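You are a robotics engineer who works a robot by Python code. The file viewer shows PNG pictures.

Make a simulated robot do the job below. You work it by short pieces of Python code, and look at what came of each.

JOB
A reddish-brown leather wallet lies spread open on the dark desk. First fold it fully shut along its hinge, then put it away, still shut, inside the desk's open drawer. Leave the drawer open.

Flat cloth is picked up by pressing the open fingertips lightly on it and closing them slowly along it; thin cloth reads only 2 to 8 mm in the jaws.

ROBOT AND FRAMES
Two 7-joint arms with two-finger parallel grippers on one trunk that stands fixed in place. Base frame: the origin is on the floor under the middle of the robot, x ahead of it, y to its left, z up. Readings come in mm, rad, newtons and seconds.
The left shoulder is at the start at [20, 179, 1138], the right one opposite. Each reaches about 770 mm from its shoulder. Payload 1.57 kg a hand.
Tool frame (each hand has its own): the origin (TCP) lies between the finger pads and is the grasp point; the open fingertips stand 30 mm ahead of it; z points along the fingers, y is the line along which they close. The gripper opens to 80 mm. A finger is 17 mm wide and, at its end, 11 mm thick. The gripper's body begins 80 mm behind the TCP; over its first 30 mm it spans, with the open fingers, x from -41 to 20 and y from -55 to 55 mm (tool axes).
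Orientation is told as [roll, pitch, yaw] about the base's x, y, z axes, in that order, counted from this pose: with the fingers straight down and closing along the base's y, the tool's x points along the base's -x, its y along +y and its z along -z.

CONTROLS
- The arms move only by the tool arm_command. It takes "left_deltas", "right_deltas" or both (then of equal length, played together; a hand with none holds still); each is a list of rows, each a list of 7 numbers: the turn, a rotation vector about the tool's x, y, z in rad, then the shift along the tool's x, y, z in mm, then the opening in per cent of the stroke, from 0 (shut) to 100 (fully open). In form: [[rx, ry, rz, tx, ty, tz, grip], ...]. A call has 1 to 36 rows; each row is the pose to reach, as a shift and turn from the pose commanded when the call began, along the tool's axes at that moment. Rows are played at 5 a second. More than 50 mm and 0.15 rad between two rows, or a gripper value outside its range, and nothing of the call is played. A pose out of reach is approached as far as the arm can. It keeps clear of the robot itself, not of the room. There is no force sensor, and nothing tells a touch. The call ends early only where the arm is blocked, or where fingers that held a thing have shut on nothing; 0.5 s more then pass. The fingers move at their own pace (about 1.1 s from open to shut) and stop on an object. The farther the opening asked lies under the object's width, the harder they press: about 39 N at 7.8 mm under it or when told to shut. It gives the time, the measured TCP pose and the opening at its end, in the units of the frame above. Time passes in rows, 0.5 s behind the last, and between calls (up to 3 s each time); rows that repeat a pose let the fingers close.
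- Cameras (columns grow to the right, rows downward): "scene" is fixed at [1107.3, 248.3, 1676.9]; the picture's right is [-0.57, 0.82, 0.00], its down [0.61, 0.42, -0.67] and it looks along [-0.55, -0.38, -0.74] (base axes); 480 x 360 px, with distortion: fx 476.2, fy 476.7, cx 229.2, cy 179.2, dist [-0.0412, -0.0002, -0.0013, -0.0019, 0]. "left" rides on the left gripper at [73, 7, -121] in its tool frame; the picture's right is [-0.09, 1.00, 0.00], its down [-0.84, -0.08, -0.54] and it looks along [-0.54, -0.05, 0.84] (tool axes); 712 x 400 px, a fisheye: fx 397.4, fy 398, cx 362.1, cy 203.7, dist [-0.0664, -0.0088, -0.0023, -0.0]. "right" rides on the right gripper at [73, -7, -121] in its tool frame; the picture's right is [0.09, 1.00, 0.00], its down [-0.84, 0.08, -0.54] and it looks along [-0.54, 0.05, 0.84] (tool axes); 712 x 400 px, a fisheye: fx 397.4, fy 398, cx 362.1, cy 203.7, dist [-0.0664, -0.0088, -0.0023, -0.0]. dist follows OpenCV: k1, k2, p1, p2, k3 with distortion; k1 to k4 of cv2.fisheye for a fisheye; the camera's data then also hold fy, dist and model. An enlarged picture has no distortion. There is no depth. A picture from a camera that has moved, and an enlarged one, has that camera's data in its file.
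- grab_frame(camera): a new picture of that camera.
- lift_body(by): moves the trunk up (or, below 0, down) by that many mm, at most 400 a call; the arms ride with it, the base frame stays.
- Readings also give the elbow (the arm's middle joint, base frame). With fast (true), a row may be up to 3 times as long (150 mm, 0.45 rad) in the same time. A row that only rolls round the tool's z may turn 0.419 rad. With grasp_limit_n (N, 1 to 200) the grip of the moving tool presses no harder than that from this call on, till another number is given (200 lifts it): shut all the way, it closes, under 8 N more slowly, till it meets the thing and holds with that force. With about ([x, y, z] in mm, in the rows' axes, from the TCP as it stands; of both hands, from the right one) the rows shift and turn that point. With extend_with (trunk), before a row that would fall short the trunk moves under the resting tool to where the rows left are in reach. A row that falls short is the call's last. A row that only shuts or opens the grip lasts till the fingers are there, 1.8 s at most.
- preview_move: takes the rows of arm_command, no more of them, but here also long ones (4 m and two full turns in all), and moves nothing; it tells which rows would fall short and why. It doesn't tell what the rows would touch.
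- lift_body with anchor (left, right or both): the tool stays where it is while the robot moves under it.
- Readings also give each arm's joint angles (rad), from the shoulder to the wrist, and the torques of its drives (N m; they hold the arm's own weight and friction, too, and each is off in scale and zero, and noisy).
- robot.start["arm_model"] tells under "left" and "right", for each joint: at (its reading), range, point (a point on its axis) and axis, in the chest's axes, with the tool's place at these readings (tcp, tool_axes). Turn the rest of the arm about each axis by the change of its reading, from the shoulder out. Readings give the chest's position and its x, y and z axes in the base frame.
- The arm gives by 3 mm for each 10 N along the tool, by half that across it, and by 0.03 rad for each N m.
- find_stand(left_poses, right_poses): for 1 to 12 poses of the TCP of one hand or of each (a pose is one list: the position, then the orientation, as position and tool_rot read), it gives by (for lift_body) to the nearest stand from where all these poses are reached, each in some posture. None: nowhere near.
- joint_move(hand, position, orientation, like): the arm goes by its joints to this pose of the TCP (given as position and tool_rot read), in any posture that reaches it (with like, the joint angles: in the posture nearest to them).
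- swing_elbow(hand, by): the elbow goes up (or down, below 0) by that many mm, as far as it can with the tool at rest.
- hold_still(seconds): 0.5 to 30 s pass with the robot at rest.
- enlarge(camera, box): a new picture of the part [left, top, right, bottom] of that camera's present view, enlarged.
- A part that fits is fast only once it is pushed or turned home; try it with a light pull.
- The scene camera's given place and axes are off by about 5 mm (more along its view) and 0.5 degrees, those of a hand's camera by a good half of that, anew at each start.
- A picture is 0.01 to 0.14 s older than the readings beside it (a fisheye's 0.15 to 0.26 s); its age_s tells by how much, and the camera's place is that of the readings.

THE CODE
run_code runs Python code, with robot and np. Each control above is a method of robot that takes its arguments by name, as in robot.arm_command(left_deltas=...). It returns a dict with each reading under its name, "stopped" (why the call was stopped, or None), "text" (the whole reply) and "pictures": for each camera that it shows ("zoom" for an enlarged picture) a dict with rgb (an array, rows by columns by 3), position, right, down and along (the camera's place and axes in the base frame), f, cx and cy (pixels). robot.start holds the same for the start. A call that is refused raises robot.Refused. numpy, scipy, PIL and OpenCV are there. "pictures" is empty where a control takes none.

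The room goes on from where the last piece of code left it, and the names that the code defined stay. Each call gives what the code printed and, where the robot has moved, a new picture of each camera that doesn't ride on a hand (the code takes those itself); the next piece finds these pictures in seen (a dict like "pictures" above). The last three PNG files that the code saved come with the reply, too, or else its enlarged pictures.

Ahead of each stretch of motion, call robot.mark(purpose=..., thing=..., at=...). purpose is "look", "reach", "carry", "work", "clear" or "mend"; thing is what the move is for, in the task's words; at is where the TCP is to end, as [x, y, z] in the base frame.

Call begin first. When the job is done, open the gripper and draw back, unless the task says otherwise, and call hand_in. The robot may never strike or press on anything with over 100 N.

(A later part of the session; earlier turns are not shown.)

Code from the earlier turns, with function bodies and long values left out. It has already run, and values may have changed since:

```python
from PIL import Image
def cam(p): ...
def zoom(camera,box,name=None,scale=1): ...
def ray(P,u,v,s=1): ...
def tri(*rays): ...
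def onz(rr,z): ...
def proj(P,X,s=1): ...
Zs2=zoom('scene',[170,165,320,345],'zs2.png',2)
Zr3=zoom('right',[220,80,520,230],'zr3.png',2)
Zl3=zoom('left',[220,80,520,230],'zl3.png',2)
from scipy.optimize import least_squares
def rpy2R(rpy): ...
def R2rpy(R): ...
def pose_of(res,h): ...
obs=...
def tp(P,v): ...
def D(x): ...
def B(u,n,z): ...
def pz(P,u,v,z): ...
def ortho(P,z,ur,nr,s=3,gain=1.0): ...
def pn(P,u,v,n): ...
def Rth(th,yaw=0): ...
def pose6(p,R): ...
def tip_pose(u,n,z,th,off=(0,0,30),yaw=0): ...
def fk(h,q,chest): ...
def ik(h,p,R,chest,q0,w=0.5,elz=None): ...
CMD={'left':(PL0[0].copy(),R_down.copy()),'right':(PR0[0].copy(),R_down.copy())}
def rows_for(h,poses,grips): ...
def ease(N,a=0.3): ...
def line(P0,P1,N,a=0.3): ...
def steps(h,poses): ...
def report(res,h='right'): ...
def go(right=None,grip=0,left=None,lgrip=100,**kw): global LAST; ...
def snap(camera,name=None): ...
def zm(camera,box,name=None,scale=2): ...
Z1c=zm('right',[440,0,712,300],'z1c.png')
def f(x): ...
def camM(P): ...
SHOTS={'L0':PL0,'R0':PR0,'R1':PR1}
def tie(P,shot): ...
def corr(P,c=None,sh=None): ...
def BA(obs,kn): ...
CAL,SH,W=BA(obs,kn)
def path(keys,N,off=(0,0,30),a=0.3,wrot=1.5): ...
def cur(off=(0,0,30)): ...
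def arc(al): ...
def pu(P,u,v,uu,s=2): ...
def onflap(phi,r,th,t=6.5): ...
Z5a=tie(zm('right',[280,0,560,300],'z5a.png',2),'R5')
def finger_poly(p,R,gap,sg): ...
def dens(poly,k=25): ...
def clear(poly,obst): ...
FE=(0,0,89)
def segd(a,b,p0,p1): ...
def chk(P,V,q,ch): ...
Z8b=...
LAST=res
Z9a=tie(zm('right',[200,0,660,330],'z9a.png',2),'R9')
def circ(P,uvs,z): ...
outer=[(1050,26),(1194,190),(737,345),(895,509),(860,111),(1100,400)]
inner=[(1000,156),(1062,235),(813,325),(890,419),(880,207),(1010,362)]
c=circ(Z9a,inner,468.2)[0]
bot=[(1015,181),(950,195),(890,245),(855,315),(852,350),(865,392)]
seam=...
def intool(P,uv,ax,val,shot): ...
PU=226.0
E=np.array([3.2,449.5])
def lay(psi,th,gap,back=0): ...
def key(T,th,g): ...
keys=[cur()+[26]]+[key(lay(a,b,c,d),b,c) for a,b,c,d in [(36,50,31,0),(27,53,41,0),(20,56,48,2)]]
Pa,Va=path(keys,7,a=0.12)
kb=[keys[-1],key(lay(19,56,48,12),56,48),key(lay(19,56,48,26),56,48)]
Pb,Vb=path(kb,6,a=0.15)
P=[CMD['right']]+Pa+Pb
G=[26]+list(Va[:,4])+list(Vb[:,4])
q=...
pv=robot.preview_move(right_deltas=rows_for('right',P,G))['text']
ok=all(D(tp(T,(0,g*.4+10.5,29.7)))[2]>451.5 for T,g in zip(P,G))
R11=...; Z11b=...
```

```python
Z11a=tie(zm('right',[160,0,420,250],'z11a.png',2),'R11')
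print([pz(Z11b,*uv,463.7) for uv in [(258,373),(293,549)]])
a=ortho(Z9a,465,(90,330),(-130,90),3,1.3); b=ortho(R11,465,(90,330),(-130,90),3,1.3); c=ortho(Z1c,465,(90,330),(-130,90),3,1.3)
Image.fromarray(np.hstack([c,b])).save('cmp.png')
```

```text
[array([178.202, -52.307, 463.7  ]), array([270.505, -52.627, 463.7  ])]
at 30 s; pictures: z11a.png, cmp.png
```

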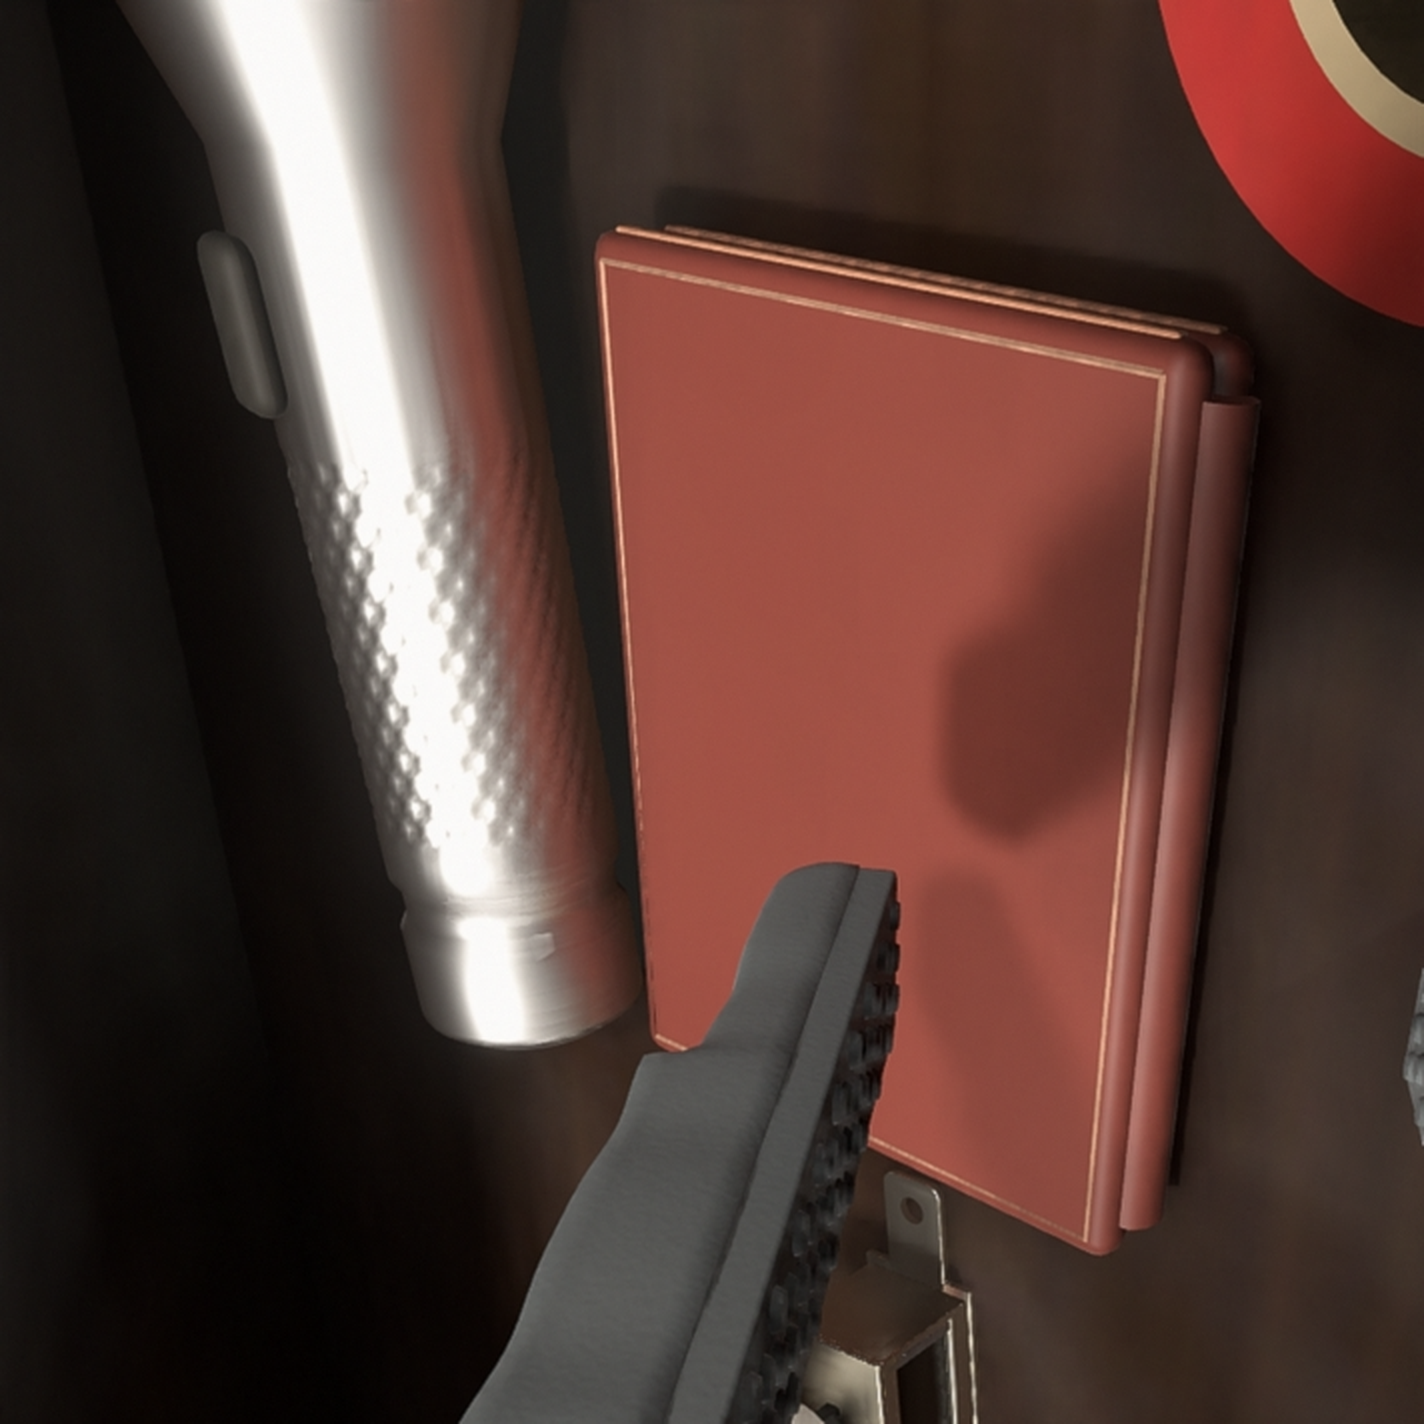

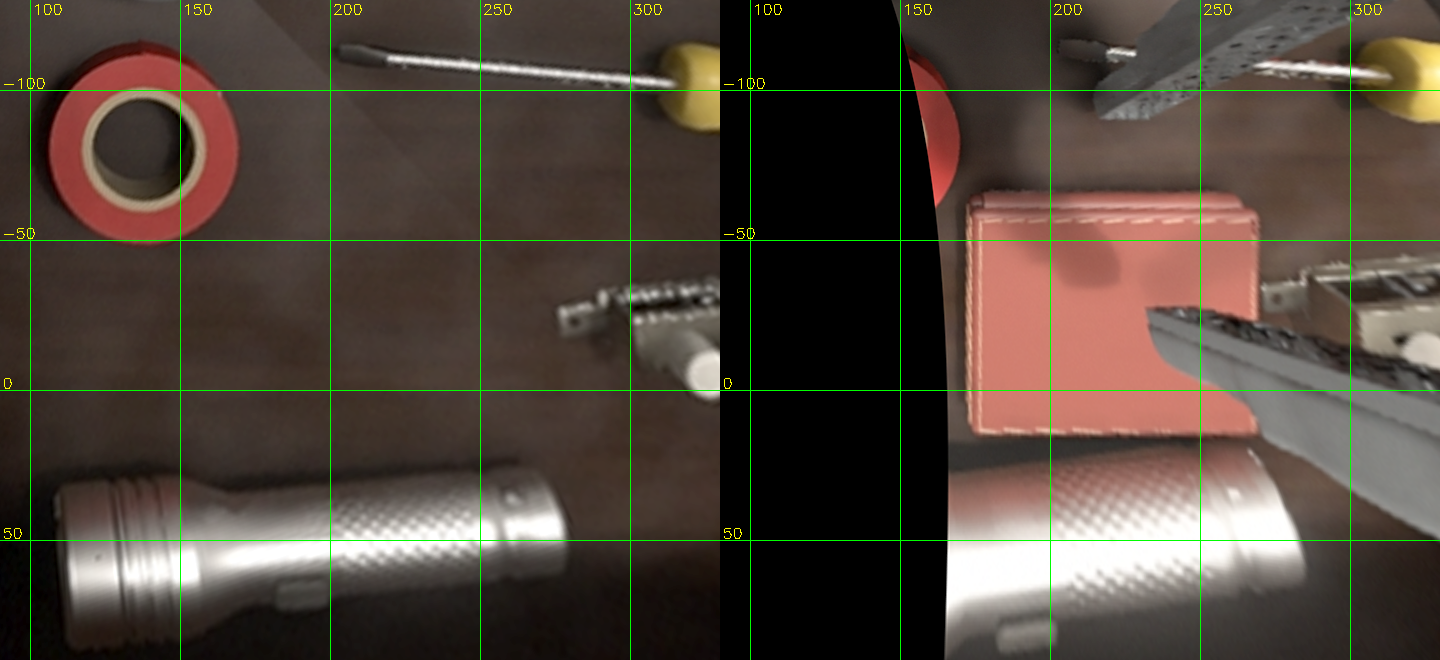

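```python
keys=[cur()+[60],[PU,-69,510,56,60],[PU-2,-92,630,56,100],[PU-4,-110,720,56,100]]
P,V=path(keys,11,a=0.35); print(steps('right',P))
pv=robot.preview_move(right_deltas=rows_for('right',P,np.clip(V[:,4],0,100)))['text']; print(pv)
if 'every row' in pv:
    robot.mark(purpose='clear',thing='wallet in the drawer',at=[float(v) for v in P[-1][0]])
    go(P,np.clip(V[:,4],0,100))
    SHOTS['R12']=pose_of(LAST,'right')
    Z12a=tie(zm('right',[300,0,640,300],'z12a.png',1),'R12')
    Z12b=zm('scene',[170,165,320,345],'z12b.png')
    Image.fromarray(np.hstack([ortho(Z1c,465,(90,430),(-200,90),2,1.3),ortho(Z12a,465,(90,430),(-200,90),2,1.3)])).save('cmp.png')
```

```text
(np.float64(30.84141803307724), 1.0218081112168846e-16)
every row is in reach
t 32.4 stopped None gap 79.7
 tip(u,n,z) [ 221.101 -113.322  719.956] err(u,n,z) [-1.085 -3.361 -0.071] rot err [ 0.002 -0.006 -0.004]
 q [0.916, 0.665, -1.187, 2.03, 0.515, -1.948, 0.276] tau [10.83, 1.91, 5.02, 1.63, -0.36, -0.14, -0.01] elbow [ -33.502 -154.744  890.8  ] chest [0.3, 0.1, 1026.2]
at 32 s; pictures: scene, z12a.png, z12b.png, cmp.png
```

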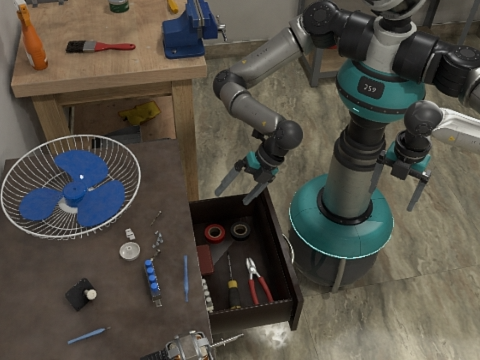

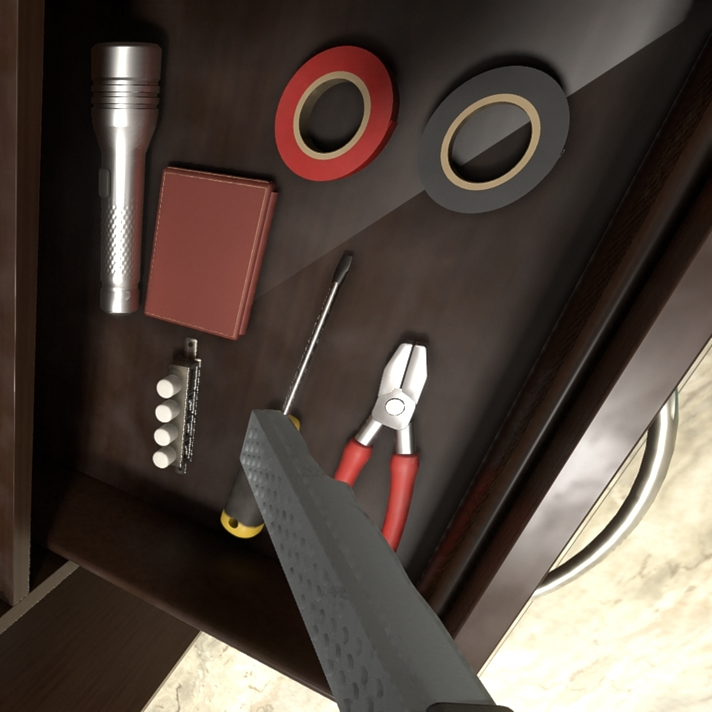

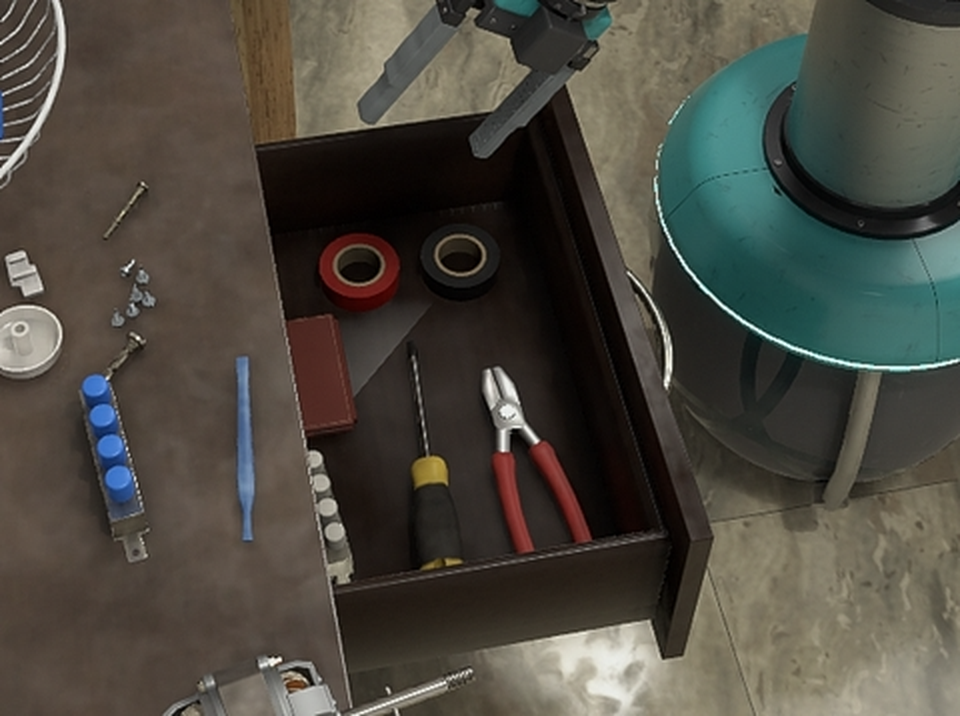

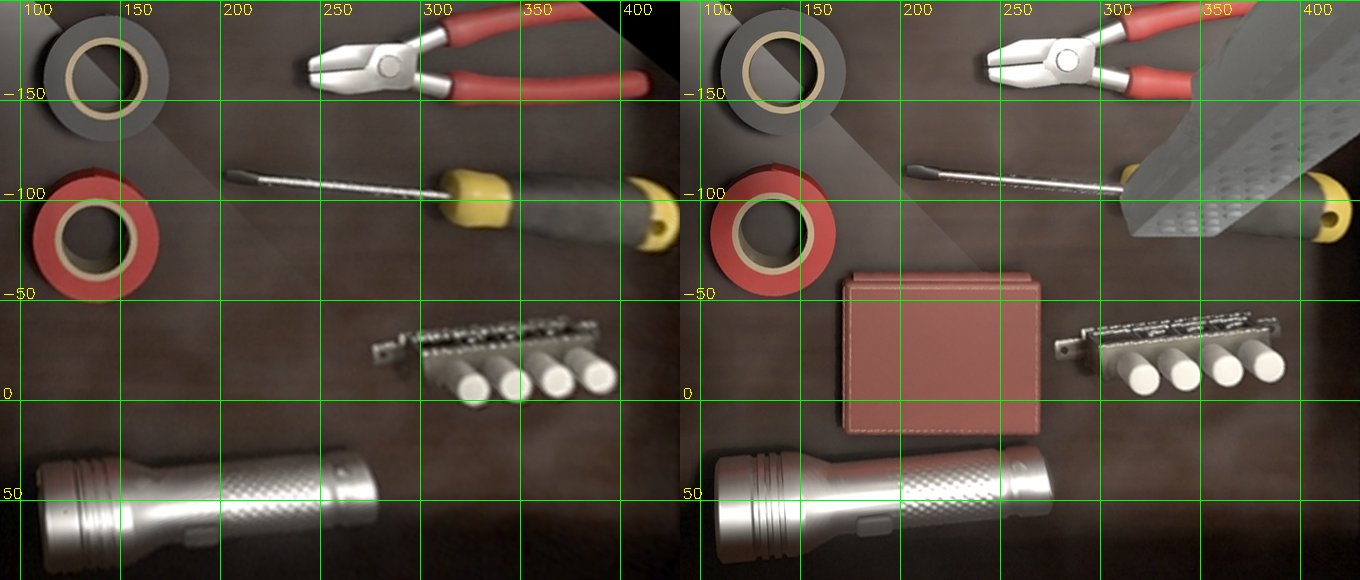

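Request:
hand_in()

```text
Handed in.
```

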